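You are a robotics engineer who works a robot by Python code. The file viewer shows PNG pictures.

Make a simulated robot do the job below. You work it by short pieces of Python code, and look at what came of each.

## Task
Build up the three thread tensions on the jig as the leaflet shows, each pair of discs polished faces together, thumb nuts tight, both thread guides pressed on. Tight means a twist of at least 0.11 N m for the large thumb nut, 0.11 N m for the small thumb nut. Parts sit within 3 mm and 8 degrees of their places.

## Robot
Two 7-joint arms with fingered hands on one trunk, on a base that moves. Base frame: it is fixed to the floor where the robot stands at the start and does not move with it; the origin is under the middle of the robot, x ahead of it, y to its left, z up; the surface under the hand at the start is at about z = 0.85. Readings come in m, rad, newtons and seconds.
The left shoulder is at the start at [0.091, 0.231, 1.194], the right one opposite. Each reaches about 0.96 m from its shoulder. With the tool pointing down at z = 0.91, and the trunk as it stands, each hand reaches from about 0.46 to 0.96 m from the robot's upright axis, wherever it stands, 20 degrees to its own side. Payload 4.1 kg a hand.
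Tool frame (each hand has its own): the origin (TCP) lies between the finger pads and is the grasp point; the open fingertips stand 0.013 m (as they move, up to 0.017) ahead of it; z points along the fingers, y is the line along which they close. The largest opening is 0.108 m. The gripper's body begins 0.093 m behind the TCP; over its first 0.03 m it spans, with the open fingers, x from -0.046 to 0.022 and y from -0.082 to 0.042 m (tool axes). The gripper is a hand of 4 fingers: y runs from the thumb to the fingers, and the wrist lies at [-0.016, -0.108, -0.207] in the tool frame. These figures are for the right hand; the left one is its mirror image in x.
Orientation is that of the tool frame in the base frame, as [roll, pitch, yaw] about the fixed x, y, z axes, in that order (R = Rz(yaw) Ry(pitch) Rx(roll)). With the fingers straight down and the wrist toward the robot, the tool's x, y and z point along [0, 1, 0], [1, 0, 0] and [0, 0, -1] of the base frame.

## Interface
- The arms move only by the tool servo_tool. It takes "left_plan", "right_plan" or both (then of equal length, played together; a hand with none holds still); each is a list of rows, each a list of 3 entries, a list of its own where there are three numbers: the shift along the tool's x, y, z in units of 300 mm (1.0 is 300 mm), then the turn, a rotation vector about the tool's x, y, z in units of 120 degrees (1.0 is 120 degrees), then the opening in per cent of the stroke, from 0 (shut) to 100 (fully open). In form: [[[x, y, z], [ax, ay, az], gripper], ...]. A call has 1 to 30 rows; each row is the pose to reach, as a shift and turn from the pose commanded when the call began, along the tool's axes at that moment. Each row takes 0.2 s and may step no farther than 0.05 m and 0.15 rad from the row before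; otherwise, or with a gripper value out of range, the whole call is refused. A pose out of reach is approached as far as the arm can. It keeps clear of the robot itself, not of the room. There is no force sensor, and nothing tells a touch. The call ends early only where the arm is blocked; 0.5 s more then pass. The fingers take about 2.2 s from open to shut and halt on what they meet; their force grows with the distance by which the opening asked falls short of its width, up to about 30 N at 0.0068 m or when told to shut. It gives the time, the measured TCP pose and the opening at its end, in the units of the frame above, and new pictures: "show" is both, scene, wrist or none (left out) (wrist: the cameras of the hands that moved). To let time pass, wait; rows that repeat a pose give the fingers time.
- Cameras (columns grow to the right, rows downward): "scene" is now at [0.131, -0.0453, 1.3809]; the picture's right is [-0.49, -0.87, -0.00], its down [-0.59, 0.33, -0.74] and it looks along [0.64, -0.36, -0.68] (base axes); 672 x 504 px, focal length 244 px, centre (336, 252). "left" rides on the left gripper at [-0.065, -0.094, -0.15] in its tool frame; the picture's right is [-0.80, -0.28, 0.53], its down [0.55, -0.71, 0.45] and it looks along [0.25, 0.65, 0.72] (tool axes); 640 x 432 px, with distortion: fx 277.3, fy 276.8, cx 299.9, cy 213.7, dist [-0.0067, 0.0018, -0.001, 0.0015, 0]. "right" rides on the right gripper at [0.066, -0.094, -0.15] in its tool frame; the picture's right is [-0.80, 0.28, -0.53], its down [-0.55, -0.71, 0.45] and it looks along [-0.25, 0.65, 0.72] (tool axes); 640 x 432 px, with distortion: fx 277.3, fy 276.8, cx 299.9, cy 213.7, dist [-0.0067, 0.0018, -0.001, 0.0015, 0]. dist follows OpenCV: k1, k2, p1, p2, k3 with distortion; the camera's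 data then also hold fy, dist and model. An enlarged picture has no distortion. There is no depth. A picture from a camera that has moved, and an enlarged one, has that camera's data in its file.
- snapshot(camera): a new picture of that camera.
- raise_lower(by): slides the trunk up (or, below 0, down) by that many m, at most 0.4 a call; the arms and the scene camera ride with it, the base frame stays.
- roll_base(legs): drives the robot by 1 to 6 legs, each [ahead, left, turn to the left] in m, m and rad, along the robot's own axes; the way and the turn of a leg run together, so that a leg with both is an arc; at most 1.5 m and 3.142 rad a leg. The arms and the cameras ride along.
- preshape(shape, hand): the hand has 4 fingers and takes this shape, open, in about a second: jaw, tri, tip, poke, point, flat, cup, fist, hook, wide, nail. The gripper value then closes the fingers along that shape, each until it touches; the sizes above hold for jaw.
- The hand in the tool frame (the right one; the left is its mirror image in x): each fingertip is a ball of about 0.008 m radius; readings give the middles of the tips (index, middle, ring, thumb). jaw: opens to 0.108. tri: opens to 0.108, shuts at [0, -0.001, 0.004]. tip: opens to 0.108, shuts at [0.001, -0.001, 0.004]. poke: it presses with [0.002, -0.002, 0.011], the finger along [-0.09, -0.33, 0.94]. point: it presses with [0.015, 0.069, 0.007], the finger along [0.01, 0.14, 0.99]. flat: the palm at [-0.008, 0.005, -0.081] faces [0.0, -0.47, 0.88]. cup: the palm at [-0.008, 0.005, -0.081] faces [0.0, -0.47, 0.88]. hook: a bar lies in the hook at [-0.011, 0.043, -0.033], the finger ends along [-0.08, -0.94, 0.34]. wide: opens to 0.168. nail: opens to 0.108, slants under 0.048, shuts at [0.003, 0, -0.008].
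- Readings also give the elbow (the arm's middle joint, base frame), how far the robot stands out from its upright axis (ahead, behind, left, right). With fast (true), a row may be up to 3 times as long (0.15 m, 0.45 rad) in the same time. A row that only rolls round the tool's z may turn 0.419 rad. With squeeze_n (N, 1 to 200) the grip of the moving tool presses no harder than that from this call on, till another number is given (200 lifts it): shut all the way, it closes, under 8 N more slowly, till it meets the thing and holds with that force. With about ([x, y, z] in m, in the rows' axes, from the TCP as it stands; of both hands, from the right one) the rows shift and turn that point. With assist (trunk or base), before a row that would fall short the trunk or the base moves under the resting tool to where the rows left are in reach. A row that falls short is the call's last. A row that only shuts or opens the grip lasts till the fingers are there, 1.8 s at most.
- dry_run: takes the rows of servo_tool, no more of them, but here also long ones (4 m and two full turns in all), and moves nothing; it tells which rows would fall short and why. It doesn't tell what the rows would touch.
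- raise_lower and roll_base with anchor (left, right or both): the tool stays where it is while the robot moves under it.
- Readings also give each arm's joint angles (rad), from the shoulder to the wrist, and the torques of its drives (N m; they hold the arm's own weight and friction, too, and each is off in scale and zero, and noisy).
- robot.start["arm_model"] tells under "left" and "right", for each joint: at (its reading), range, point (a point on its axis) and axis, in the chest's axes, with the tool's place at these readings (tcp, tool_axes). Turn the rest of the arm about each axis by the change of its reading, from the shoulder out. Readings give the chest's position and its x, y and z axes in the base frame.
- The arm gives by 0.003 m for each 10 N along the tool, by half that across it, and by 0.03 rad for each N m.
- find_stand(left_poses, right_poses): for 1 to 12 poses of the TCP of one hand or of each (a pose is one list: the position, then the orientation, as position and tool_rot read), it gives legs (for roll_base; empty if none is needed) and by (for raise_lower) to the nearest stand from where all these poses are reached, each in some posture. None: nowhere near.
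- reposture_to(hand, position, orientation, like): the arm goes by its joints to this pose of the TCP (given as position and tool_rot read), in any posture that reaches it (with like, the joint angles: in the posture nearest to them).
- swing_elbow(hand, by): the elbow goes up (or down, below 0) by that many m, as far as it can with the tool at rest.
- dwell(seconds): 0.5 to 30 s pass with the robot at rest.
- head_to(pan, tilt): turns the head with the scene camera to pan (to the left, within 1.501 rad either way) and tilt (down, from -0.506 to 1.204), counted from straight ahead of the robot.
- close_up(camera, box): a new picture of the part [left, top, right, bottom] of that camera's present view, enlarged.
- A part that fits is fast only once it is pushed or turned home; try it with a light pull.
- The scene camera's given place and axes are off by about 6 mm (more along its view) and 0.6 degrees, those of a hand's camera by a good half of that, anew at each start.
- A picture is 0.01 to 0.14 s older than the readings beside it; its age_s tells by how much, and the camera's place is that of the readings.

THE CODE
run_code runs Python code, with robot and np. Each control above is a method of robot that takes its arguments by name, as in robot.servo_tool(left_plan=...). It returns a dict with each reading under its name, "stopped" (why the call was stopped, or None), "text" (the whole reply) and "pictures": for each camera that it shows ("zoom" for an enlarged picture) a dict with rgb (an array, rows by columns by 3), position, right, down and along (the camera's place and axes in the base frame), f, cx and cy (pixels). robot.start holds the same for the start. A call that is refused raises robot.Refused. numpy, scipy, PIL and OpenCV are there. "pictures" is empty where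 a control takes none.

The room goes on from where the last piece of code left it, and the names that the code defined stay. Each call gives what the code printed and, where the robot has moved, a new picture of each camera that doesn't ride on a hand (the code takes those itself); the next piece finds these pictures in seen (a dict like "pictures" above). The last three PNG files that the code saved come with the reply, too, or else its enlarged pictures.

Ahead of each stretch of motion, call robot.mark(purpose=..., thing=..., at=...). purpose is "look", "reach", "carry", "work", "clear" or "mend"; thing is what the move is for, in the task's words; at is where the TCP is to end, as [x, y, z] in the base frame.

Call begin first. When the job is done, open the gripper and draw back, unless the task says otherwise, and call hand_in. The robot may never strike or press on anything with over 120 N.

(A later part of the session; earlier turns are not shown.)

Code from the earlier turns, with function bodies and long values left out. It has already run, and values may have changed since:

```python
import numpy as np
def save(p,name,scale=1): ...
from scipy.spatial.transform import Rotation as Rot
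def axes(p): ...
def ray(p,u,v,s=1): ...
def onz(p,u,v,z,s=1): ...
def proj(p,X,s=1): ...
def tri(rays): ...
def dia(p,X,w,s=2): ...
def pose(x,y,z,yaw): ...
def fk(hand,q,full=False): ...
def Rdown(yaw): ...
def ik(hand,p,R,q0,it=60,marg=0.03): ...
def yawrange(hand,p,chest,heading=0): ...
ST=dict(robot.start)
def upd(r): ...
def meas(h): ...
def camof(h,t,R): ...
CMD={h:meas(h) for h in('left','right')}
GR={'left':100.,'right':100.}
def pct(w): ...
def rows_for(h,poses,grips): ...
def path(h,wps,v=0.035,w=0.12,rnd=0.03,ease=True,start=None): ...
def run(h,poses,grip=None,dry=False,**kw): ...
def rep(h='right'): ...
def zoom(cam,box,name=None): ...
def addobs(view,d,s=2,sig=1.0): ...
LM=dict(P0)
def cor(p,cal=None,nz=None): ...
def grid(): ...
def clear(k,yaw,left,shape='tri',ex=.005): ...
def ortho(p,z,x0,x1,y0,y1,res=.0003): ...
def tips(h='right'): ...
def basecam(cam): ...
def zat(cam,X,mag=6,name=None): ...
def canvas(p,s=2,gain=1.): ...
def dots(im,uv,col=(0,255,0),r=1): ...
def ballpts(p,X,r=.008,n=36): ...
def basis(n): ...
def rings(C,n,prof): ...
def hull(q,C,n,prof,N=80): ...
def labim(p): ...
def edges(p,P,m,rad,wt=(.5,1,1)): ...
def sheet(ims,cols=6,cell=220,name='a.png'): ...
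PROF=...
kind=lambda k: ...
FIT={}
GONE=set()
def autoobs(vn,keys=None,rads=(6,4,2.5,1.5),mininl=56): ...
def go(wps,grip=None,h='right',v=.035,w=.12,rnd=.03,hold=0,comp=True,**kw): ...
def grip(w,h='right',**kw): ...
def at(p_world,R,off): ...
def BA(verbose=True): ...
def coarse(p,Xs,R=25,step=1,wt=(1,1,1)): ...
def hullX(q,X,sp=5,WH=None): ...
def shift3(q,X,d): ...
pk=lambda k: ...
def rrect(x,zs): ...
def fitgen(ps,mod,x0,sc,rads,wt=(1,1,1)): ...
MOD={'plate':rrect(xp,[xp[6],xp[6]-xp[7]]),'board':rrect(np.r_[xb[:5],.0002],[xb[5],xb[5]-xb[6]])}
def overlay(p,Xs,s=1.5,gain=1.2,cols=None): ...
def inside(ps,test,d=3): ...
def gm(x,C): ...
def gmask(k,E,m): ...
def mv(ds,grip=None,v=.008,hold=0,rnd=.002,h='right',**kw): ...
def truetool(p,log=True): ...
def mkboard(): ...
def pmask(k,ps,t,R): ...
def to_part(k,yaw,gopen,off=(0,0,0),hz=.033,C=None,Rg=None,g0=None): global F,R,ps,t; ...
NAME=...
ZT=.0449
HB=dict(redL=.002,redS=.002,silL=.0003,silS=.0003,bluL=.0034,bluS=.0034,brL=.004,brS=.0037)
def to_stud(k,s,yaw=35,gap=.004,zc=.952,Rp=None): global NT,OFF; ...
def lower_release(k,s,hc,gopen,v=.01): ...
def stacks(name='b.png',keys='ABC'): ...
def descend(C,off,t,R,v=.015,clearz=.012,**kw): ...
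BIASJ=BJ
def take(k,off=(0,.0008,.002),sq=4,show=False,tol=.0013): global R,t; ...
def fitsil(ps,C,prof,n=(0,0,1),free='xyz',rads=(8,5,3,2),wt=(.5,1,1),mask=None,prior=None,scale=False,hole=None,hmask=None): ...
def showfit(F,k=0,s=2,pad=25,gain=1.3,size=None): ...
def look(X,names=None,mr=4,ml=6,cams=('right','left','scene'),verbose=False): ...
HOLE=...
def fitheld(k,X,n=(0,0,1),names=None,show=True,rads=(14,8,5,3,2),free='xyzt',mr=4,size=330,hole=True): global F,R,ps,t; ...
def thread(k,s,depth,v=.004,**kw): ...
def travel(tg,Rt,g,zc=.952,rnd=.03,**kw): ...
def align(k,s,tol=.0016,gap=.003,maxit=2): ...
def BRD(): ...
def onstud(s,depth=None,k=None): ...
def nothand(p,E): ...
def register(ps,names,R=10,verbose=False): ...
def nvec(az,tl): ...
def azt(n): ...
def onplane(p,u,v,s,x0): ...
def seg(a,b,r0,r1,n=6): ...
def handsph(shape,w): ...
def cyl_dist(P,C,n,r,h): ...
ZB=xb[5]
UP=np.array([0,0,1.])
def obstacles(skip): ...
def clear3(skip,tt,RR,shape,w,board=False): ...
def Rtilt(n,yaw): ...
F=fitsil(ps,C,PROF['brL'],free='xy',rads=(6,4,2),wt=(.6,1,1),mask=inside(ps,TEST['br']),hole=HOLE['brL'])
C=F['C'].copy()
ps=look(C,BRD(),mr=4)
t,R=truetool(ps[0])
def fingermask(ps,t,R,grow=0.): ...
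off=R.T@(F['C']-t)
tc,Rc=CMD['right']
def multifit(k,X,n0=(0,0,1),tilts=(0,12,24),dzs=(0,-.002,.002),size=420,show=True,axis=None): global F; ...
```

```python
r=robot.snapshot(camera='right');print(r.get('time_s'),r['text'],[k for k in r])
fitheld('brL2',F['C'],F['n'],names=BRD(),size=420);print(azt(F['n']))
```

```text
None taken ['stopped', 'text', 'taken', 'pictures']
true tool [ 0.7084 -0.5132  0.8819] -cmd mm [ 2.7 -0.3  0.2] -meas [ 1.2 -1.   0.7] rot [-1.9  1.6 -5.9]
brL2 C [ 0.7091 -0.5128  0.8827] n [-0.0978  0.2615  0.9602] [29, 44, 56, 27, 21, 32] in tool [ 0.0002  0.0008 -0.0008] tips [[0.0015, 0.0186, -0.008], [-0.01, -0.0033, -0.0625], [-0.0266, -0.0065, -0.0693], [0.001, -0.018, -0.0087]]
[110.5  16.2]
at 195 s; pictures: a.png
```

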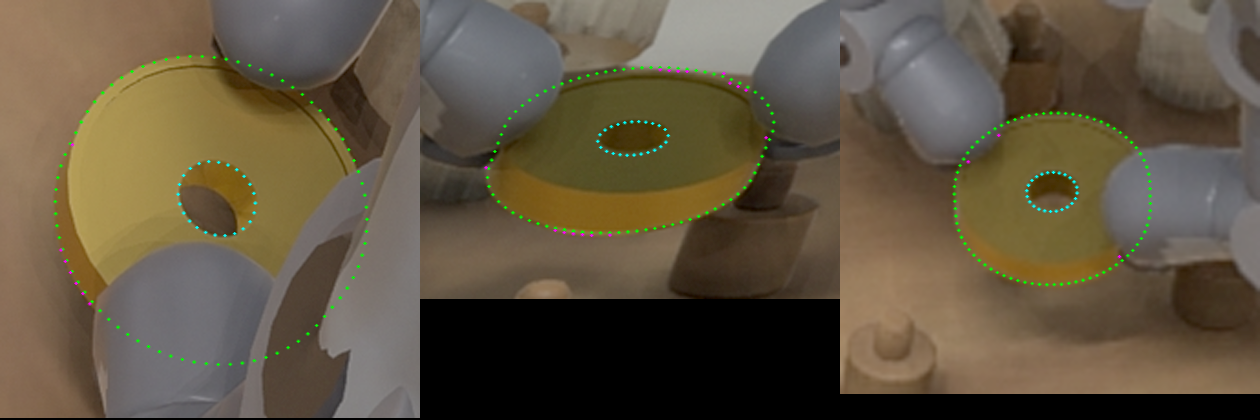

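```python
def Rlevel(NT,yaw):
    R0=Rdown(np.radians(yaw));n=R0@NT;ax=np.cross(n,UP);s=np.linalg.norm(ax)
    return R0 if s<1e-6 else Rot.from_rotvec(ax/s*np.arccos(n[2])).as_matrix()@R0
OFF=R.T@(F['C']-t);NT=R.T@F['n'];Rp=Rlevel(NT,35);tc,Rc=CMD['right']
mid=np.array([.69,-.44,.945]);pl=path('right',[(tc+[0,0,.035],Rc),(mid,Rlevel(NT,28))],v=.02,w=.08)
pl2=path('right',[(np.array([.658,-.12,.955]),Rp),(np.array([.658,-.12,.895]),Rp)],start=pl[-1])
print(run('right',pl+pl2,dry=True)['text'])
run('right',pl);rep()
fitheld('brL2',lambda t,R:t+R@OFF,Rlevel(NT,28)@NT,names=BRD(),size=420);print(azt(F['n']),R.T@F['n'])
```

```text
every row is in reach
right fingertips at the last pose, as now bent (base frame): [[0.674, -0.11, 0.903], [0.673, -0.143, 0.952], [0.681, -0.16, 0.954], [0.645, -0.131, 0.904]]
right t=197.3 pos [ 0.6915 -0.4394  0.9453] err mm [1.5 0.6 0.3] rot err [-0.     0.001 -0.002] grip 0.019 q [0.475, 1.433, -0.412, 1.934, 1.717, -0.988, 0.103]
true tool [ 0.6924 -0.4388  0.9453] -cmd mm [2.4 1.2 0.3] -meas [0.9 0.6 0. ] rot [-0.4  1.3 -1.1]
brL2 C [ 0.693  -0.4385  0.9462] n [-0.0192  0.0195  0.9996] [35, 50, 48, 23, 5, 19] in tool [ 0.0002  0.0007 -0.0008] tips [[0.0015, 0.0186, -0.008], [-0.01, -0.0033, -0.0625], [-0.0266, -0.0065, -0.0693], [0.001, -0.018, -0.0087]]
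[134.6   1.6] [ 0.3031 -0.0202 -0.9528]
at 197 s; pictures: scene, a.png
```

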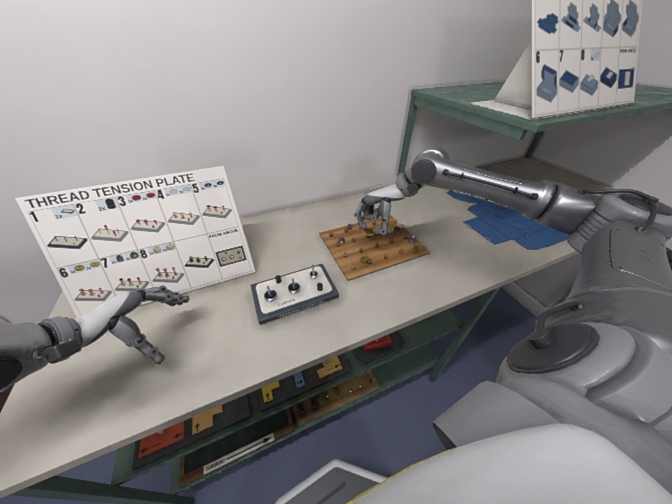

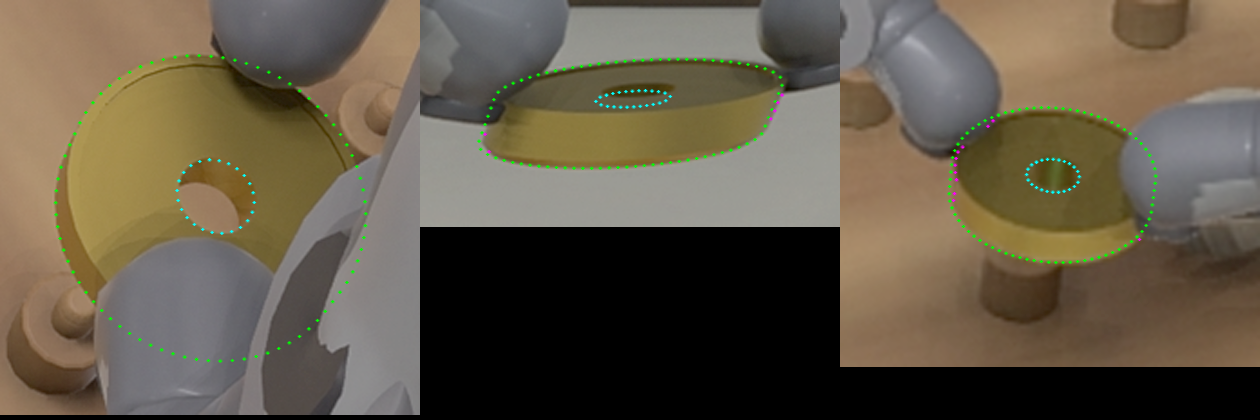

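```python
def travel(tg,Rt,g,zc=.952,rnd=.03,ax=None,ax0=None,v=.035,**kw):
    t,R=CMD['right'];tg=np.array(tg);ax=-UP if ax is None else ax;pre=tg-ax*.014;top=tg-ax*max(.03,(zc+.015-tg[2])/-ax[2])
    wps=[(top,Rt),(pre,Rt)]
    if t[2]<zc-.012:
        a0=-UP if ax0 is None else ax0;wps=[(t-a0*max(zc+.015-t[2],.02),R)]+wps
    pl=path('right',wps,rnd=rnd,v=v)+[(tg-ax*s,Rt) for s in(.008,.0035,0)]
    if isinstance(g,tuple): g=[pct(g[0])]*3+[pct(g[1])]*(len(pl)-3)
    elif g is not None: g=pct(g)
    return run('right',pl,g,**kw)
def to_stud(k,s,yaw=35,gap=.004,zc=.952,level=False,v=.035,ax0=None):
    global OFF,NT
    OFF=R.T@(F['C']-t);NT=R.T@F['n'];GONE.add(k)
    Rp=Rlevel(NT,yaw) if level else Rdown(np.radians(yaw));top=LM['c:'+s]+[0,0,ZT]
    hov=at(top+[0,0,HB[kind(k)]+gap],Rp,OFF)-BIASJ
    robot.mark(purpose='carry',thing=NAME[kind(k)],at=(hov-[0,0,.035]).tolist())
    travel(hov,Rp,None,zc=zc,v=v,ax0=ax0);rep()
    fitheld(k,lambda t,R:t+R@OFF,Rp@NT);print('to stud top mm',((F['C']-top)*1e3).round(1),azt(F['n']))
BIASJ=np.array([.001,.0002,.0006]);HOLE['brL']=(.0018,.0036)
to_stud('brL2','A',level=True,zc=.942,v=.025)
```

```text
right t=201.8 pos [ 0.6579 -0.1206  0.9302] err mm [ 1.7 -0.6  0.5] rot err [ 0.001  0.    -0.005] grip 0.0194 q [0.801, 0.904, -0.787, 2.26, 1.066, -1.196, 0.841]
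true tool [ 0.6573 -0.1201  0.931 ] -cmd mm [ 1.1 -0.1  1.2] -meas [-0.6  0.5  0.8] rot [-0.5  0.7 -3. ]
brL2 C [ 0.6585 -0.1191  0.9313] n [0.0003 0.0826 0.9966] [28, 61, 45, 21, 9, 34] in tool [ 0.0002  0.0016 -0.0003] tips [[0.0033, 0.0178, -0.0069], [-0.01, -0.0033, -0.0625], [-0.0266, -0.0065, -0.0693], [0.0012, -0.0172, -0.0093]]
to stud top mm [0.7 0.2 8.1] [89.8  4.7]
at 202 s; pictures: scene, a.png
```

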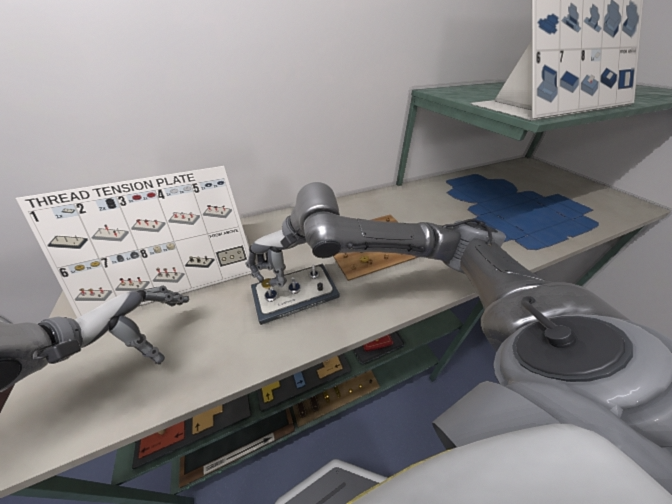

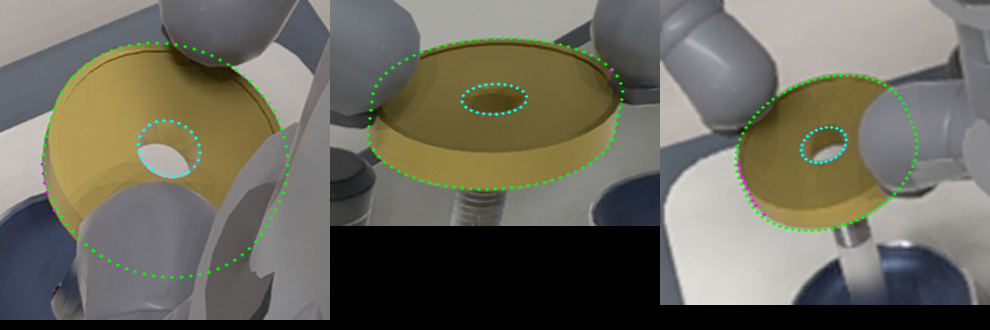

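```python
thread('brL2','A',.005);print(azt(F['n']))
```

```text
right t=203.1 pos [ 0.6572 -0.1197  0.9175] err mm [1.6 0.7 0.8] rot err [ 0.001  0.    -0.005] grip 0.0193 q [0.778, 0.895, -0.801, 2.253, 1.037, -1.183, 0.834]
true tool [ 0.656  -0.1192  0.9182] -cmd mm [0.4 1.2 1.5] -meas [-1.2  0.5  0.7] rot [-1.4  2.2 -3.9]
brL2 C [ 0.6571 -0.1183  0.9186] n [0.0032 0.0731 0.9973] [29, 45, 43, 28, 16, 18] in tool [ 0.0002  0.0014 -0.0003] tips [[0.0033, 0.0178, -0.0069], [-0.01, -0.0033, -0.0625], [-0.0266, -0.0065, -0.0693], [0.0012, -0.0172, -0.0093]]
to stud top mm [-0.7  1.  -4.6]
[87.5  4.2]
at 203 s; pictures: scene, a.png
```

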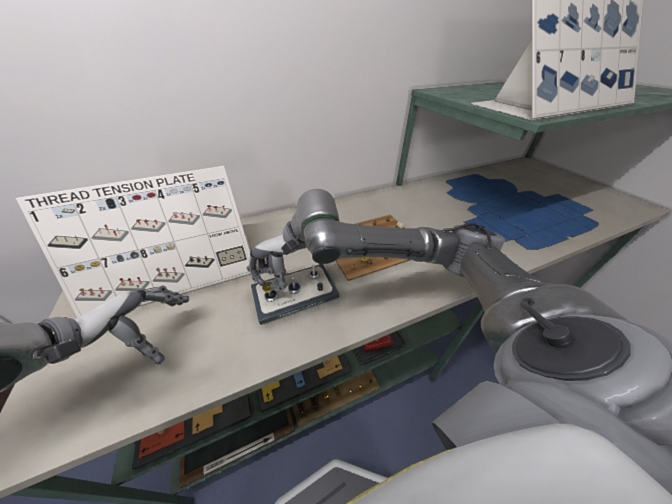

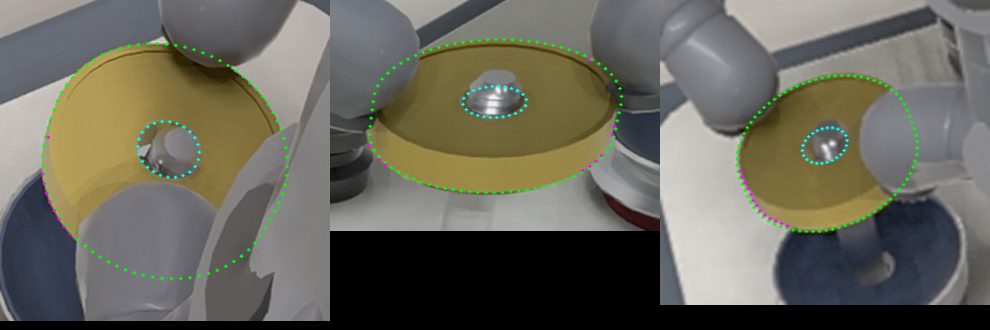

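```python
lower_release('brL2','A',.018,.036)
n=FIT['brL1']['n'];C=FIT['brL1']['C'];res=[]
for sh,zz in(('nail',-.0065),('tip',.0045)):
  for yaw in range(-90,131,3):
    for frac in(0,.3,.6,1):
        ax=np.cross(UP,n);ax/=np.linalg.norm(ax);RR=Rot.from_rotvec(ax*np.arccos(n[2])*frac).as_matrix()@Rdown(np.radians(yaw))
        # keep the pinch line in the washer's plane
        y=RR[:,1]-n*(RR[:,1]@n);y/=np.linalg.norm(y);z=RR[:,2]-y*(RR[:,2]@y);z/=np.linalg.norm(z);RR=np.c_[np.cross(y,z),y,z]
        a,b=clear3(['brL1'],at(C,RR,[0,0,zz]),RR,sh,.036,True);res.append((sh,yaw,frac,round(a*1e3,1),round(b*1e3,1)))
for sh in('nail','tip'):
    print(sorted([x for x in res if x[0]==sh],key=lambda x:-min(x[3],2*x[4]+3))[:14])
```

```text
right t=205.7 pos [ 0.6593 -0.1219  0.8946] err mm [ 3.  -0.5  0.2] rot err [ 0.001  0.001 -0.002] grip 0.0356 q [0.744, 0.885, -0.822, 2.231, 0.998, -1.152, 0.808]
[('nail', 123, 0, np.float64(6.7), np.float64(1.3)), ('nail', -54, 0, np.float64(5.4), np.float64(1.1)), ('nail', 123, 0.3, np.float64(5.8), np.float64(1.1)), ('nail', 120, 0, np.float64(4.6), np.float64(1.8)), ('nail', 126, 0, np.float64(6.1), np.float64(0.8)), ('nail', -54, 0.3, np.float64(4.3), np.float64(0.8)), ('nail', -51, 0, np.float64(7.4), np.float64(0.6)), ('nail', 123, 0.6, np.float64(4.1), np.float64(0.9)), ('nail', 126, 0.3, np.float64(4.0), np.float64(0.6)), ('nail', -51, 0.3, np.float64(6.3), np.float64(0.4)), ('nail', 120, 0.3, np.float64(3.7), np.float64(1.6)), ('nail', 129, 0, np.float64(4.2), np.float64(0.3)), ('nail', -57, 0, np.float64(3.5), np.float64(1.5)), ('nail', -51, 0.6, np.float64(5.0), np.float64(0.1))]
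[('tip', 114, 0.6, np.float64(7.4), np.float64(1.8)), ('tip', 114, 0.3, np.float64(7.8), np.float64(1.7)), ('tip', 114, 1, np.float64(6.8), np.float64(1.7)), ('tip', 117, 0, np.float64(9.0), np.float64(1.7)), ('tip', 117, 0.3, np.float64(8.7), np.float64(1.6)), ('tip', 114, 0, np.float64(8.2), np.float64(1.5)), ('tip', 111, 1, np.float64(6.2), np.float64(1.4)), ('tip', 117, 0.6, np.float64(8.3), np.float64(1.4)), ('tip', 111, 0.6, np.float64(6.6), np.float64(1.3)), ('tip', -66, 0, np.float64(5.8), np.float64(1.2)), ('tip', 111, 0.3, np.float64(7.0), np.float64(1.2)), ('tip', 117, 1, np.float64(7.6), np.float64(1.2)), ('tip', 120, 0, np.float64(9.9), np.float64(1.2)), ('tip', 111, 0, np.float64(7.3), np.float64(1.1))]
at 206 s; pictures: scene
```

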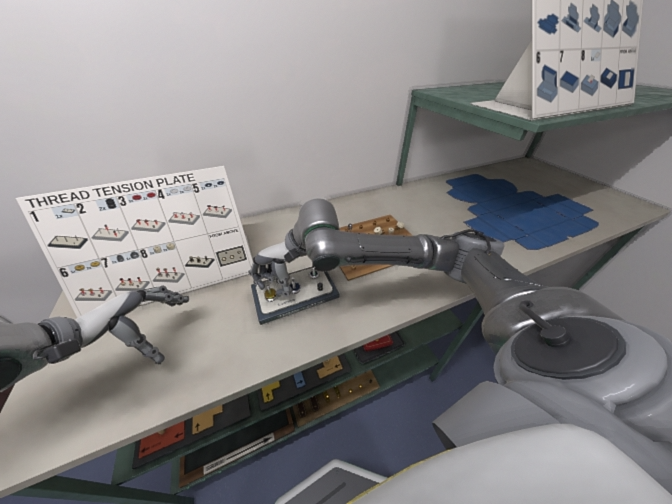

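```python
def Rpinch(n,yaw,frac):
    ax=np.cross(UP,n);ax/=np.linalg.norm(ax);RR=Rot.from_rotvec(ax*np.arccos(n[2])*frac).as_matrix()@Rdown(np.radians(yaw))
    y=RR[:,1]-n*(RR[:,1]@n);y/=np.linalg.norm(y);z=RR[:,2]-y*(RR[:,2]@y);z/=np.linalg.norm(z);return np.c_[np.cross(y,z),y,z]
Rg=Rpinch(n,-53,.2);offg=np.array([.0008,0,-.0065]);tg=at(C,Rg,offg);tc,Rc=CMD['right']
print(Rg.T@n,clear3(['brL1'],tg,Rg,'nail',.036,True))
pl=path('right',[(np.r_[tc[:2],.96],Rc),(tg+[0,0,.09],Rg),(tg,Rg)],v=.05,w=.15);d=run('right',pl,dry=True);print(len(pl),d['text']);assert 'every row' in d['text']
robot.mark(purpose='reach',thing='second large brass washer',at=tg.tolist())
BIAS=np.array([.0018,0,.0006])
travel(tg-Rg[:,2]*.028-BIAS,Rg,None,ax=Rg[:,2],zc=.945);rep()
MOD['brL1']=rings(C,n,PROF['brL'])
ps=look(C,BRD()+['brL1'],mr=3);t,R=truetool(ps[0])
F=fitsil(ps,C,PROF['brL'],n=n,free='xyzt',rads=(6,4,2),wt=(.6,1,1),mask=pmask('brL1',ps,t,R),hole=HOLE['brL']);print(F['C'],C,azt(F['n']),F['inl'],R.T@(F['C']-t),ST['right_fingertips'])
sheet([showfit(F,i,size=330,gain=1.5,pad=60) for i in range(3)],3,330);stacks()
```

```text
[ 0.3092 -0.     -0.951 ] (np.float64(0.005962192147558356), np.float64(0.0008148811003003686))
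16 every row is in reach
right fingertips at the last pose, as now bent (base frame): [[0.686, -0.433, 0.867], [0.665, -0.416, 0.914], [0.65, -0.423, 0.925], [0.655, -0.392, 0.874]]
right t=210.5 pos [ 0.6719 -0.4138  0.8898] err mm [ 1.9 -1.   0.7] rot err [0.002 0.    0.   ] grip 0.0359 q [0.885, 1.26, -1.084, 2.213, 0.883, -1.772, 2.044]
true tool [ 0.6719 -0.4137  0.8894] -cmd mm [ 1.9 -1.   0.3] -meas [-0.   0.1 -0.4] rot [1.6 1.1 1.5]
[ 0.6705 -0.4121  0.8682] [ 0.67   -0.4117  0.8683] [18.9 23.6] [62, 62, 52, 36, 6, 28] [ 0.0015 -0.0002  0.0213] [[0.001, 0.0266, -0.0077], [-0.0099, -0.004, -0.0509], [-0.0272, -0.0081, -0.0603], [-0.0009, -0.0255, -0.0093]]
at 211 s; pictures: scene, a.png, b.png
```

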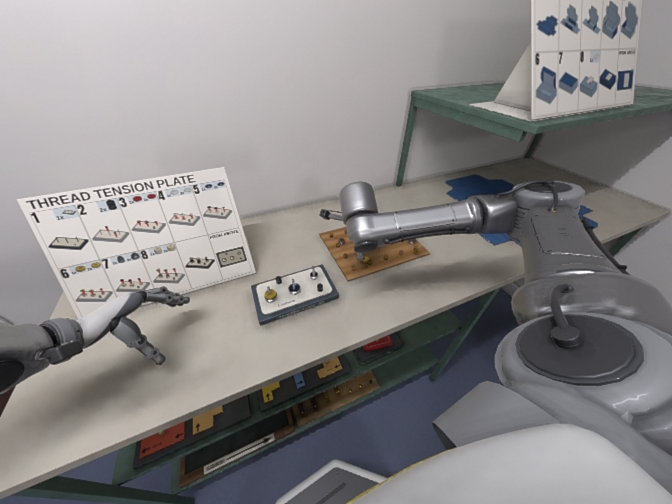

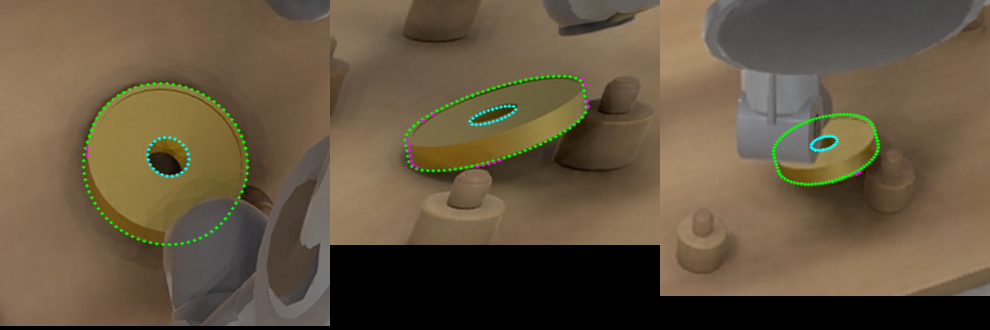

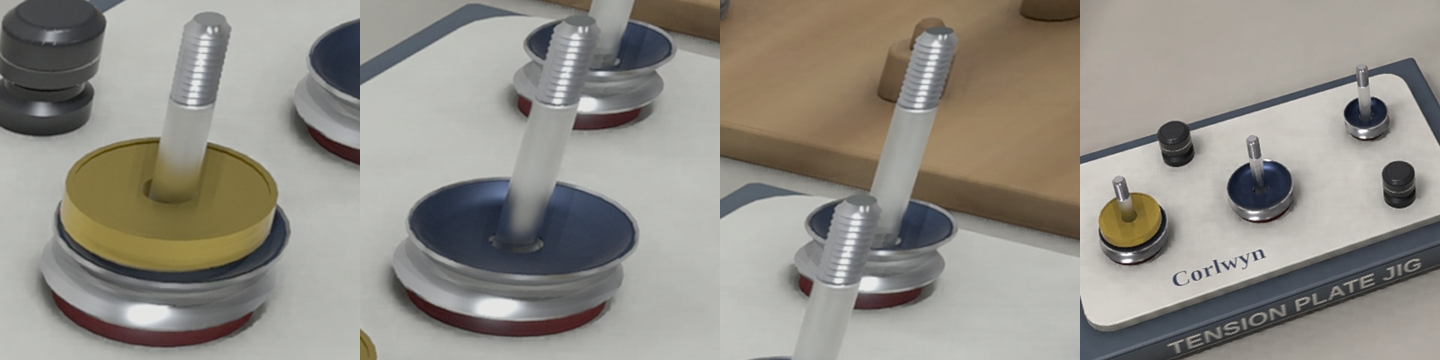

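```python
KP=.75;B0=np.array([.0015,-.0002,.0007])
take('brL1',(.0012,0,-.007),sq=5,show=True,tol=.0012);print(azt(F['n']),R.T@F['n'],t[2]-ZB)
```

```text
true tool [ 0.6685 -0.4121  0.8615] -cmd mm [ 1.6 -0.3  0.6] -meas [ 0.   0.2 -1.5] rot [1.5 0.3 3.3]
before closing, off by (tool) [-0.2  0.5  0.1]
right t=212.9 pos [ 0.6679 -0.4118  0.8603] err mm [ 1.   0.  -0.6] rot err [ 0.003 -0.002  0.002] grip 0.0234 q [0.866, 1.244, -1.133, 2.201, 0.838, -1.737, 2.07]
true tool [ 0.6684 -0.4114  0.8608] -cmd mm [ 1.5  0.5 -0.1] -meas [0.5 0.4 0.5] rot [ 1.5 -0.3  0.6]
brL1 C [ 0.6699 -0.4103  0.8687] n [0.3939 0.1263 0.9104] [32, 23, 0, 33, 14, 0] in tool [ 0.0012 -0.0007 -0.008 ] tips [[0.0021, 0.0191, -0.007], [-0.0103, -0.0039, -0.0557], [-0.0271, -0.0079, -0.0643], [0.0, -0.0214, -0.0086]]
[17.8 24.4] [ 0.3219  0.0407 -0.9459] 0.0014102465877378068
at 213 s; pictures: scene, a.png
```

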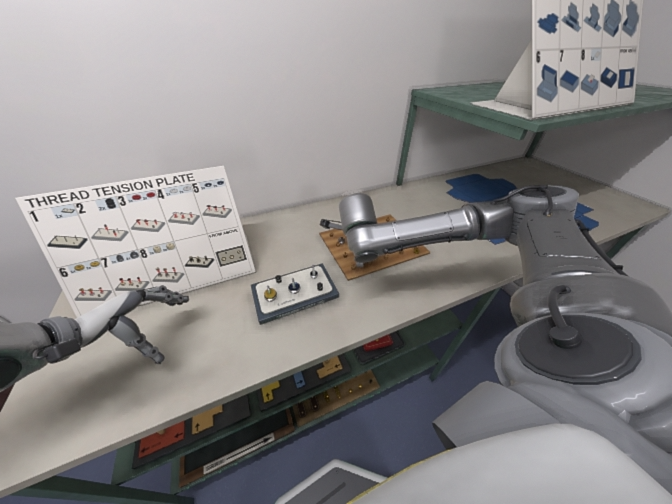

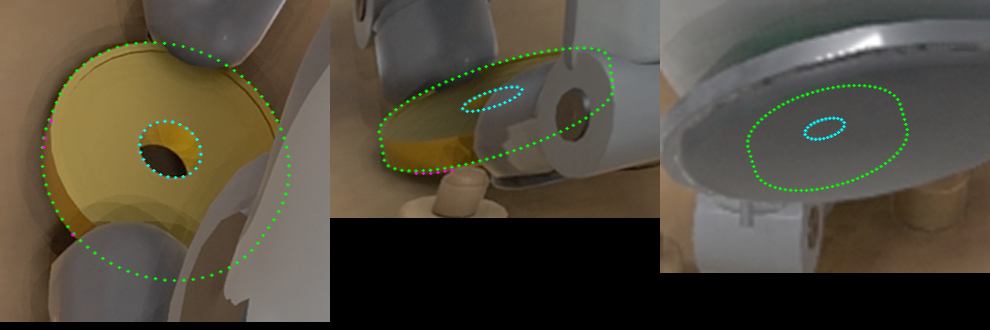

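```python
to_stud('brL1','B',yaw=30,level=True,zc=.942,v=.03,ax0=-nvec(20,8))
```

```text
right t=217.7 pos [ 0.6519 -0.1793  0.9228] err mm [1.  0.  0.1] rot err [-0.001 -0.    -0.002] grip 0.0001 q [0.859, 1.216, -1.038, 2.332, 0.97, -0.827, 1.0]
true tool [ 0.6521 -0.1791  0.9237] -cmd mm [1.2 0.2 1. ] -meas [0.2 0.2 0.9] rot [-0.2 -2.4 -1. ]
brL1 C [ 0.6519 -0.1809  0.9316] n [ 0. -0.  1.] [0, 0, 0, 0, 0, 0] in tool [ 0.0012 -0.0007 -0.008 ] tips [[0.0031, 0.0051, -0.0071], [-0.0087, -0.0031, -0.062], [-0.0281, -0.0048, -0.0693], [0.0024, -0.0059, -0.0078]]
to stud top mm [0.2 0.  8.4] [-66.5   0. ]
at 218 s; pictures: scene, a.png
```

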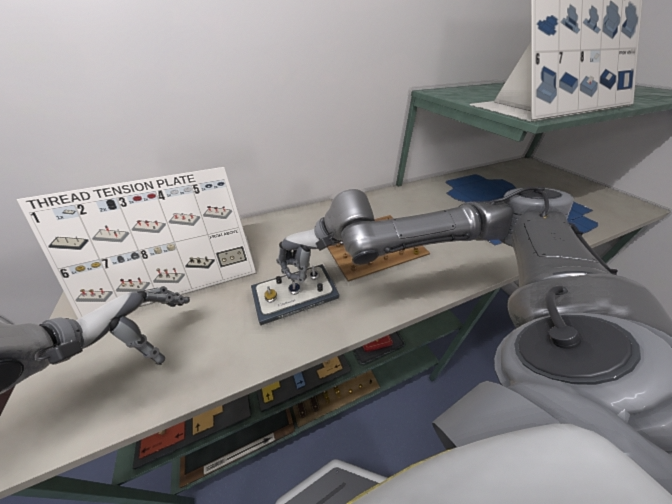

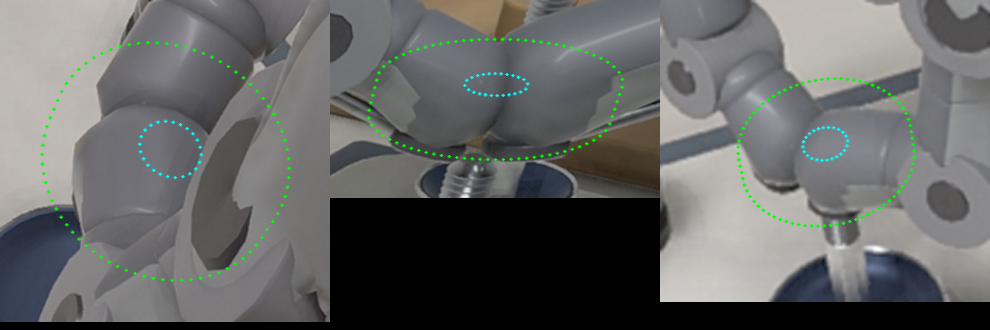

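```python
save(zoom('left',[400,30,640,190]),'a.png',1.8);save(zoom('scene',[240,200,440,350]),'b.png',1.6);save(robot.snapshot(camera='right')['pictures']['right'],'c.png',1.3)
```

```text
at 218 s; pictures: a.png, b.png, c.png
```

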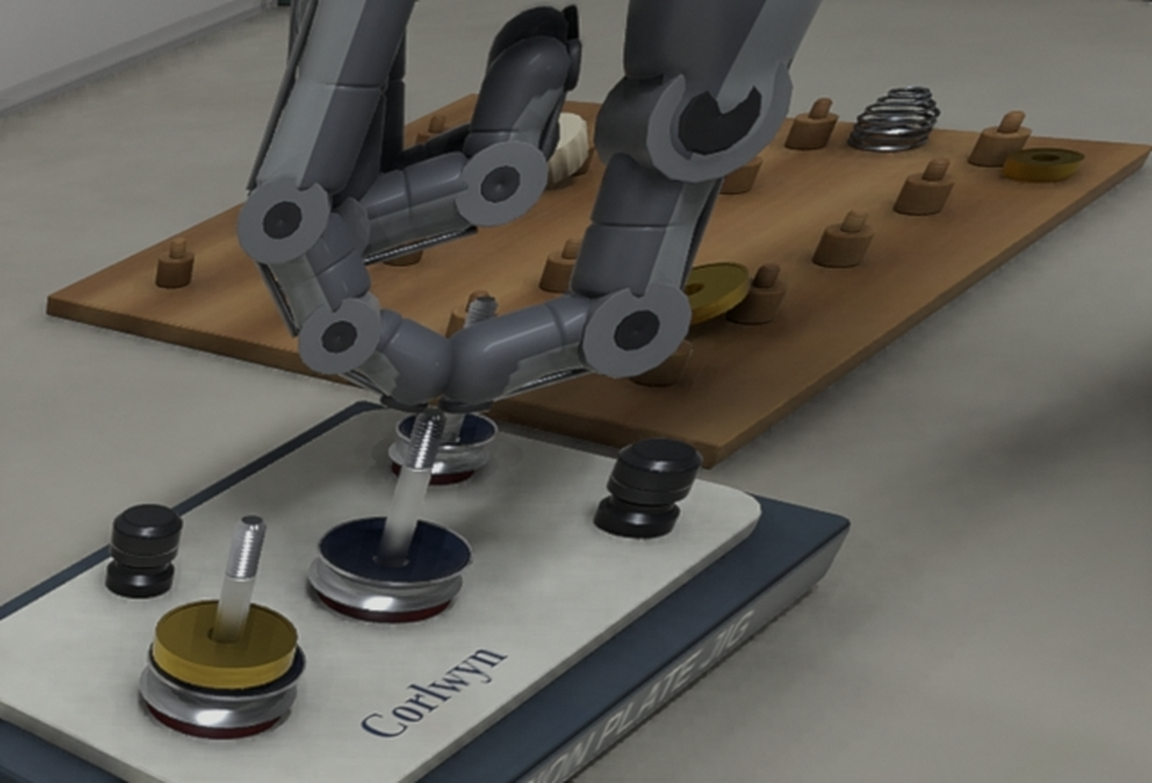

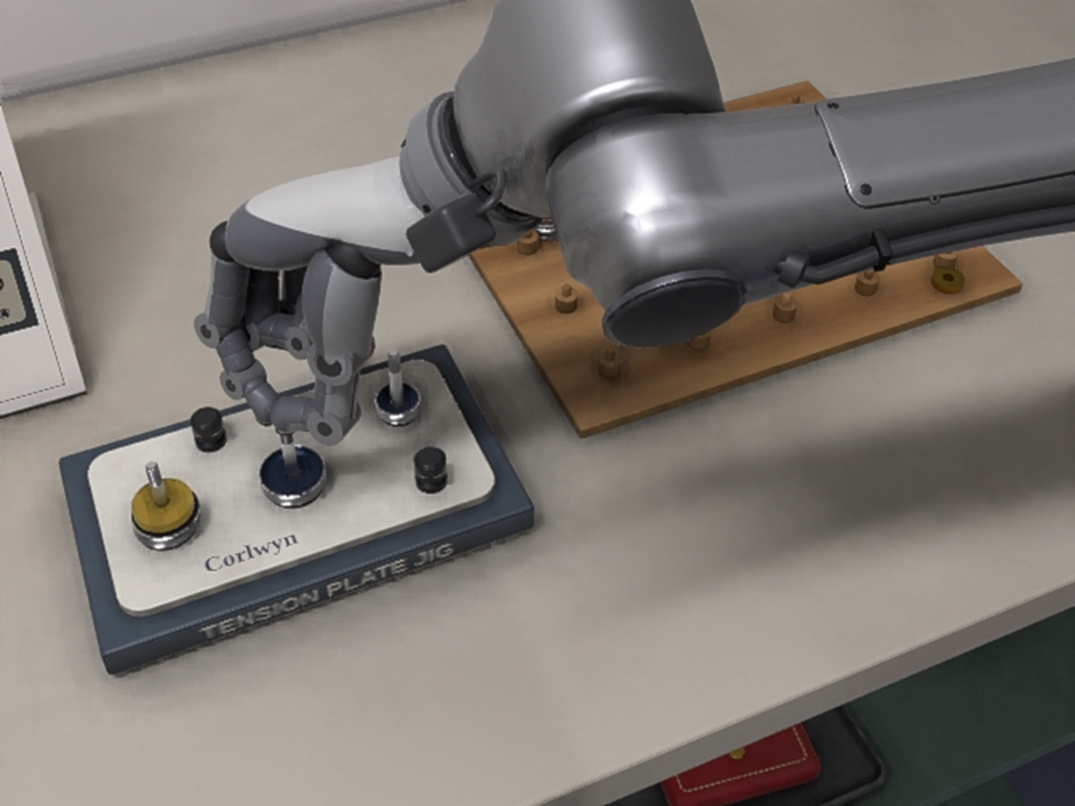

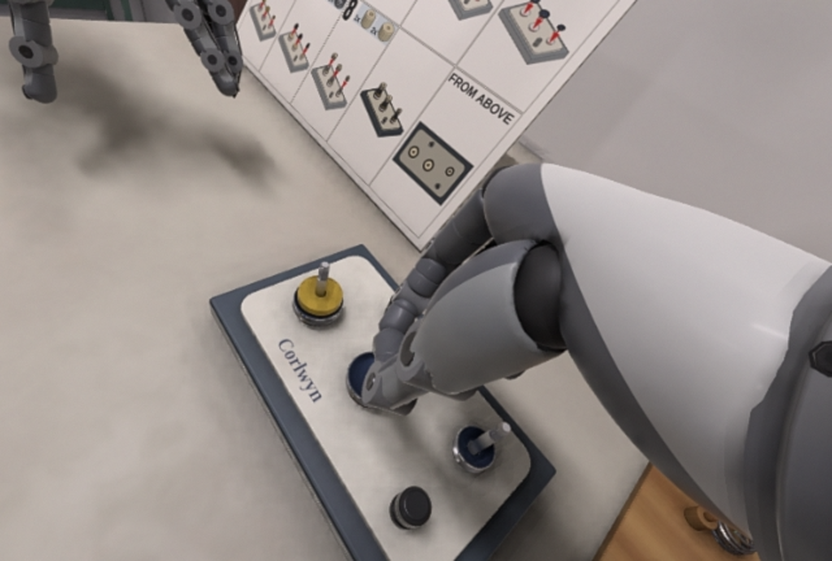

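```python
GONE.discard('brL1');C=F0=FIT['brL1']['C'];n=FIT['brL1']['n']
robot.mark(purpose='mend',thing='second large brass washer',at=tg.tolist())
travel(tg-Rg[:,2]*.028-BIAS,Rg,.036,ax=Rg[:,2],zc=.938);rep()
ps=look(C,BRD(),mr=3);t,R=truetool(ps[0])
multifit('brL1',C,n,tilts=(0,),dzs=(0,));print(C,azt(n))
```

```text
right t=222.3 pos [ 0.6714 -0.413   0.8883] err mm [ 1.4 -0.2 -0.8] rot err [0.    0.001 0.   ] grip 0.0353 q [0.92, 1.276, -1.119, 2.222, 0.902, -1.759, 2.059]
true tool [ 0.671  -0.4131  0.8886] -cmd mm [ 1.  -0.4 -0.5] -meas [-0.4 -0.1  0.3] rot [ 0.3 -0.8  0.1]
brL1 C [ 0.6689 -0.4102  0.8682] n [0.3031 0.2331 0.924 ] [37.6 22.5] [58, 62, 50, 36, 10, 21] in tool [ 0.0016 -0.0017  0.0205] [ 0.3092 -0.0987 -0.9459]
[ 0.67   -0.4117  0.8683] [23.  23.1]
at 222 s; pictures: scene, a.png
```

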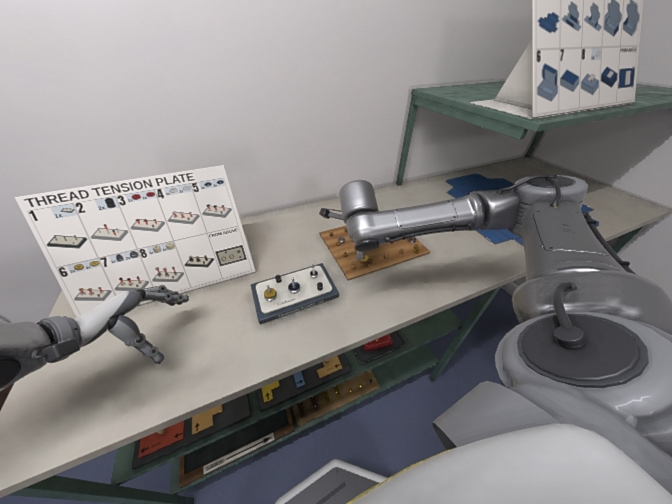

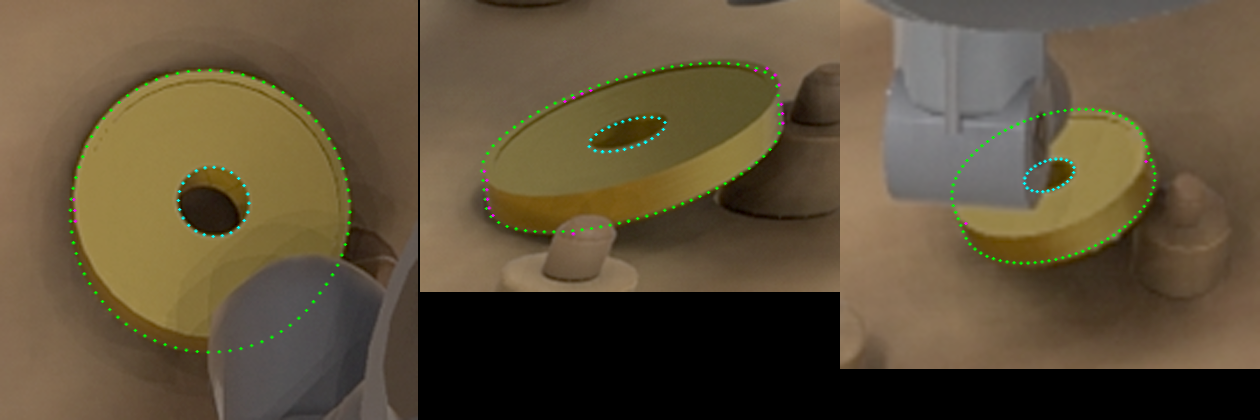

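```python
C=F['C'].copy();n=F['n'].copy();FIT['brL1']=F;LM['c:brL1']=C;Rg=Rpinch(n,-53,.2);offg=np.array([.0012,0,-.0075]);tg=at(C,Rg,offg);print(clear3(['brL1'],tg,Rg,'nail',.036,True))
e=.6*(t-CMD['right'][0])+.4*B0
run('right',path('right',[(tg-e-Rg[:,2]*.015,Rg),(tg-e,Rg)],v=.01,rnd=.005))
p=look(C,BRD(),cams=('right',))[0];t,R=truetool(p);e=C-R@offg-t;print('off by (tool)',(R.T@e*1e3).round(1))
tc,Rc=CMD['right'];tc=tc+(.85*e if np.abs(R.T@e).max()>.0012 else 0)
run('right',[(tc,Rc)]*5,[GR['right']]+[0]*4,squeeze_n=10);rep()
fitheld('brL1',C,n,names=BRD(),size=420);print(azt(F['n']),R.T@F['n'])
```

```text
(np.float64(0.005109353264254738), np.float64(0.002017114997999059))
true tool [ 0.6685 -0.4123  0.8606] -cmd mm [ 2.2 -1.2 -0.3] -meas [0.8 0.1 0.4] rot [ 6.4 -1.2 -0.9]
off by (tool) [-0.2 -1.4 -0.2]
right t=225.5 pos [ 0.6674 -0.4108  0.8625] err mm [ 1.9 -0.6  1.4] rot err [ 0.006 -0.001 -0.002] grip 0.0217 q [0.892, 1.243, -1.21, 2.241, 0.737, -1.766, 2.108]
true tool [ 0.6679 -0.41    0.862 ] -cmd mm [2.5 0.2 0.9] -meas [ 0.5  0.8 -0.5] rot [ 7.2 -1.1 -0.3]
brL1 C [ 0.668  -0.4073  0.8709] n [0.2284 0.2206 0.9483] [28, 17, 0, 5, 3, 0] in tool [ 0.001  -0.0021 -0.009 ] tips [[0.003, 0.0161, -0.0084], [-0.0096, -0.004, -0.059], [-0.0269, -0.0076, -0.0668], [-0.0002, -0.0186, -0.0088]]
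[44.  18.5] [ 0.2449 -0.0398 -0.9687]
at 225 s; pictures: scene, a.png
```

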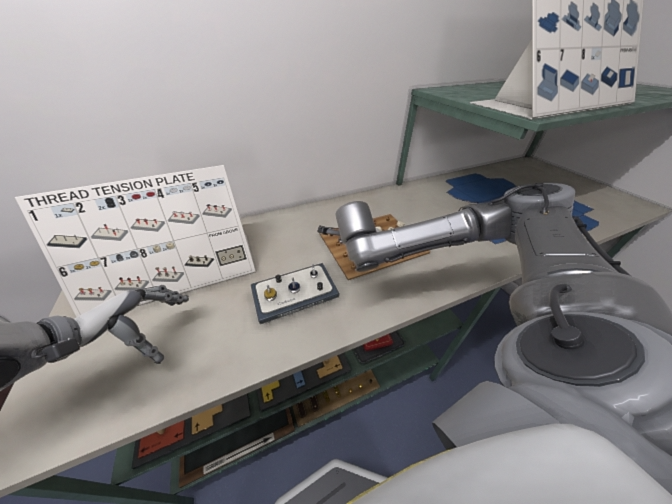

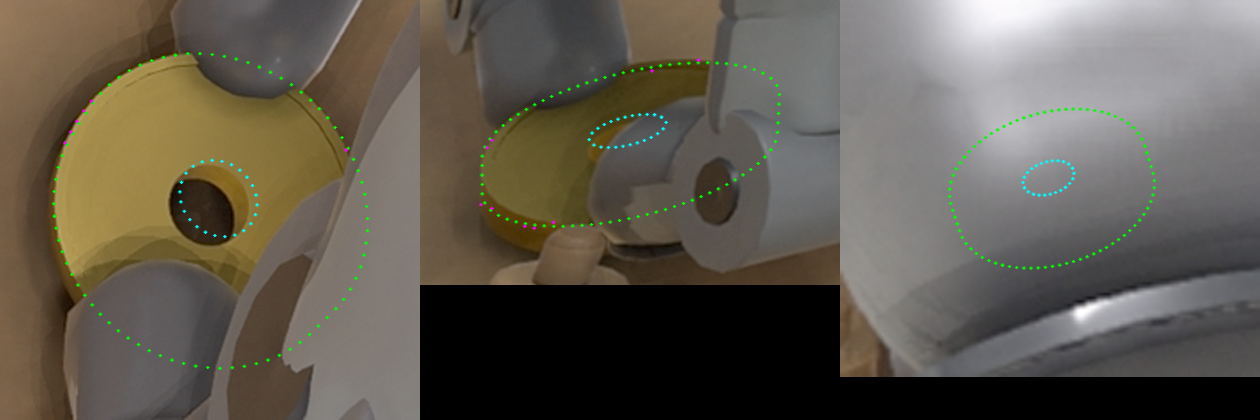

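```python
ps=ps[:2];multifit('brL1',C,n,tilts=(0,10,20),dzs=(0,-.002),axis=R[:,0]);print(F['C'][2]-ZB)
```

```text
brL1 C [ 0.6679 -0.4076  0.8695] n [0.1496 0.3926 0.9075] [69.1 24.8] [24, 19, 36, 18] in tool [ 0.0009 -0.002  -0.0076] [ 0.2886 -0.2246 -0.9308]
0.010076043180704763
at 225 s; pictures: a.png
```

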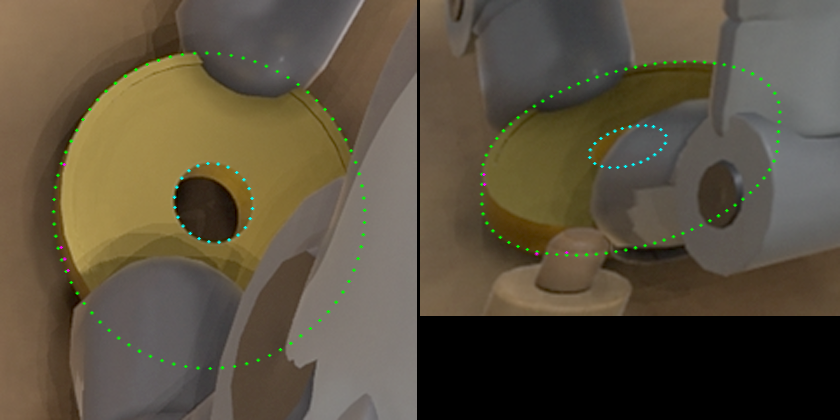

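```python
tc,Rc=CMD['right'];run('right',[(tc,Rc),(tc-Rc[:,2]*.0045,Rc)],pct(.036),squeeze_n=5);rep()
ps=look(C,BRD(),mr=4);t,R=truetool(ps[0]);ps=ps[:2];multifit('brL1',C,n,tilts=(0,10),dzs=(0,-.003),axis=R[:,0]);print(F['C'][2]-ZB,ST['right_fingertips'])
```

```text
right t=227.1 pos [ 0.6671 -0.4099  0.8651] err mm [ 1.4  0.1 -0.5] rot err [ 0.     0.003 -0.002] grip 0.0363 q [0.899, 1.241, -1.208, 2.244, 0.745, -1.782, 2.105]
true tool [ 0.6675 -0.4099  0.8652] -cmd mm [ 1.7  0.1 -0.4] -meas [0.4 0.  0.1] rot [-1.3  1.4 -0.3]
brL1 C [ 0.6685 -0.4076  0.8687] n [0.3116 0.2313 0.9216] [36.6 22.8] [54, 28, 36, 29] in tool [ 0.0018 -0.0011 -0.0036] [ 0.3129  0.0066 -0.9498]
0.009260542464257893 [[0.001, 0.025, -0.0083], [-0.0086, -0.0043, -0.0512], [-0.0276, -0.0086, -0.0593], [-0.0015, -0.0273, -0.0087]]
at 227 s; pictures: scene, a.png
```

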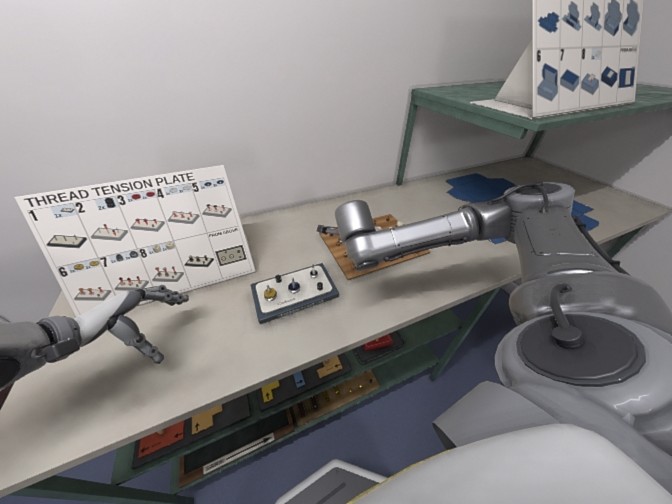

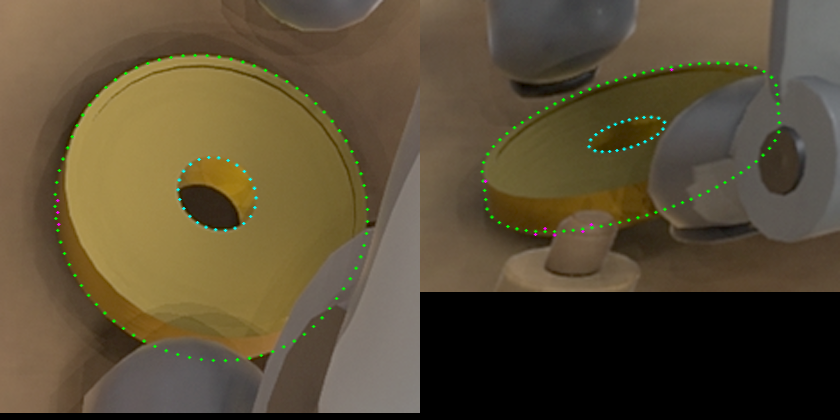

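```python
tc,Rc=CMD['right'];tc=tc+Rc@[.001,-.0005,-.001]
run('right',[(tc,Rc)]*5,[GR['right']]+[0]*4,squeeze_n=5);rep();print(ST['right_fingertips'])
run('right',[(tc+nvec(37,6)*z,Rc) for z in(.003,.009,.016)]);rep()
ps=look(t+[0,0,.018],BRD(),mr=4,cams=('right','left'));t,R=truetool(ps[0]);print(ST['right_fingertips'])
multifit('brL1',t+R@[.0008,0,-.0012],F['n'],tilts=(0,10),dzs=(0,.002))
```

```text
right t=229.2 pos [ 0.6681 -0.4093  0.8676] err mm [ 1.8 -0.4  1.1] rot err [ 0.     0.003 -0.002] grip 0.0171 q [0.902, 1.239, -1.206, 2.244, 0.749, -1.785, 2.105]
[[0.0024, 0.0166, -0.0073], [-0.0092, -0.0044, -0.0592], [-0.027, -0.007, -0.0673], [0.0002, -0.0189, -0.008]]
right t=230.1 pos [ 0.6684 -0.4078  0.8828] err mm [0.8 0.1 0.4] rot err [ 0.     0.003 -0.002] grip 0.0168 q [0.922, 1.25, -1.183, 2.258, 0.782, -1.805, 2.096]
true tool [ 0.6691 -0.4083  0.8826] -cmd mm [ 1.5 -0.4  0.2] -meas [ 0.7 -0.5 -0.2] rot [-0.9  2.1 -0.1]
[[0.0017, 0.0154, -0.0064], [-0.0095, -0.0034, -0.0613], [-0.0276, -0.0069, -0.0687], [0.0002, -0.0189, -0.008]]
brL1 C [ 0.6695 -0.4072  0.8838] n [0.3241 0.2458 0.9135] [37.2 24. ] [37, 20, 36, 7] in tool [ 0.0009 -0.0007 -0.0012] [ 0.3318  0.002  -0.9433]
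at 230 s; pictures: scene, a.png
```

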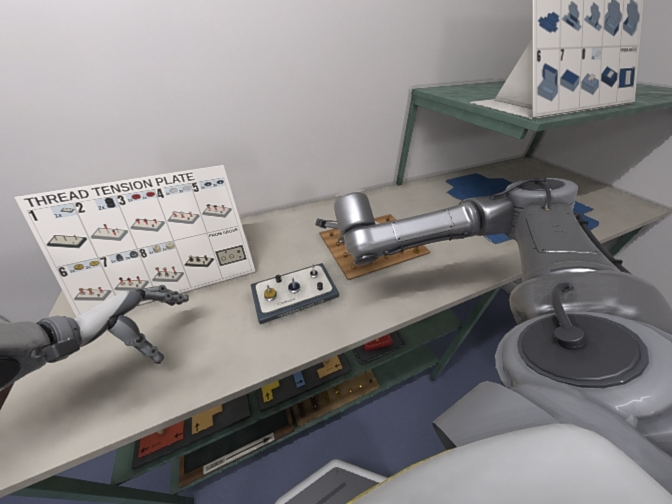

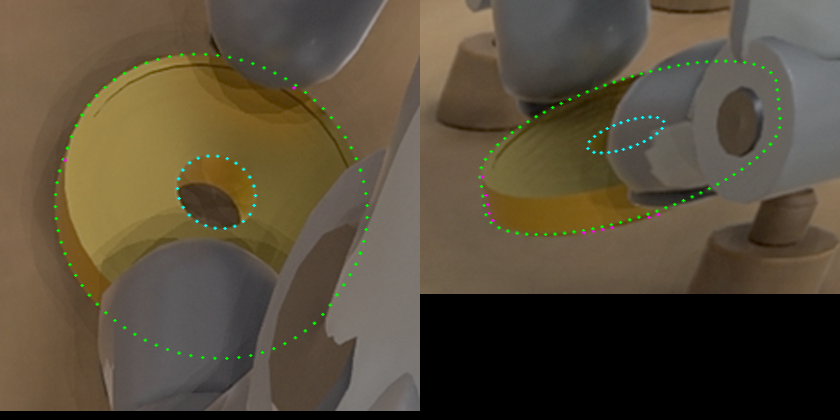

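```python
to_stud('brL1','B',yaw=25,level=True,zc=.938,v=.025)
```

```text
right t=234.4 pos [ 0.6515 -0.182   0.9293] err mm [ 0.  -0.8  0.2] rot err [-0.001 -0.001 -0.001] grip 0.0167 q [0.873, 1.216, -1.038, 2.344, 0.953, -0.885, 1.105]
true tool [ 0.6519 -0.1816  0.9298] -cmd mm [ 0.4 -0.4  0.7] -meas [0.4 0.4 0.5] rot [-1.1 -2.7  0.6]
brL1 C [ 0.6515 -0.1813  0.9301] n [-0.0279  0.043   0.9987] [33, 25, 51, 28, 31, 30] in tool [ 0.0005 -0.0003 -0.0002] tips [[0.0017, 0.0154, -0.0064], [-0.0095, -0.0034, -0.0613], [-0.0276, -0.0069, -0.0687], [0.0002, -0.0189, -0.008]]
to stud top mm [-0.2 -0.4  6.9] [123.    2.9]
at 234 s; pictures: scene, a.png
```

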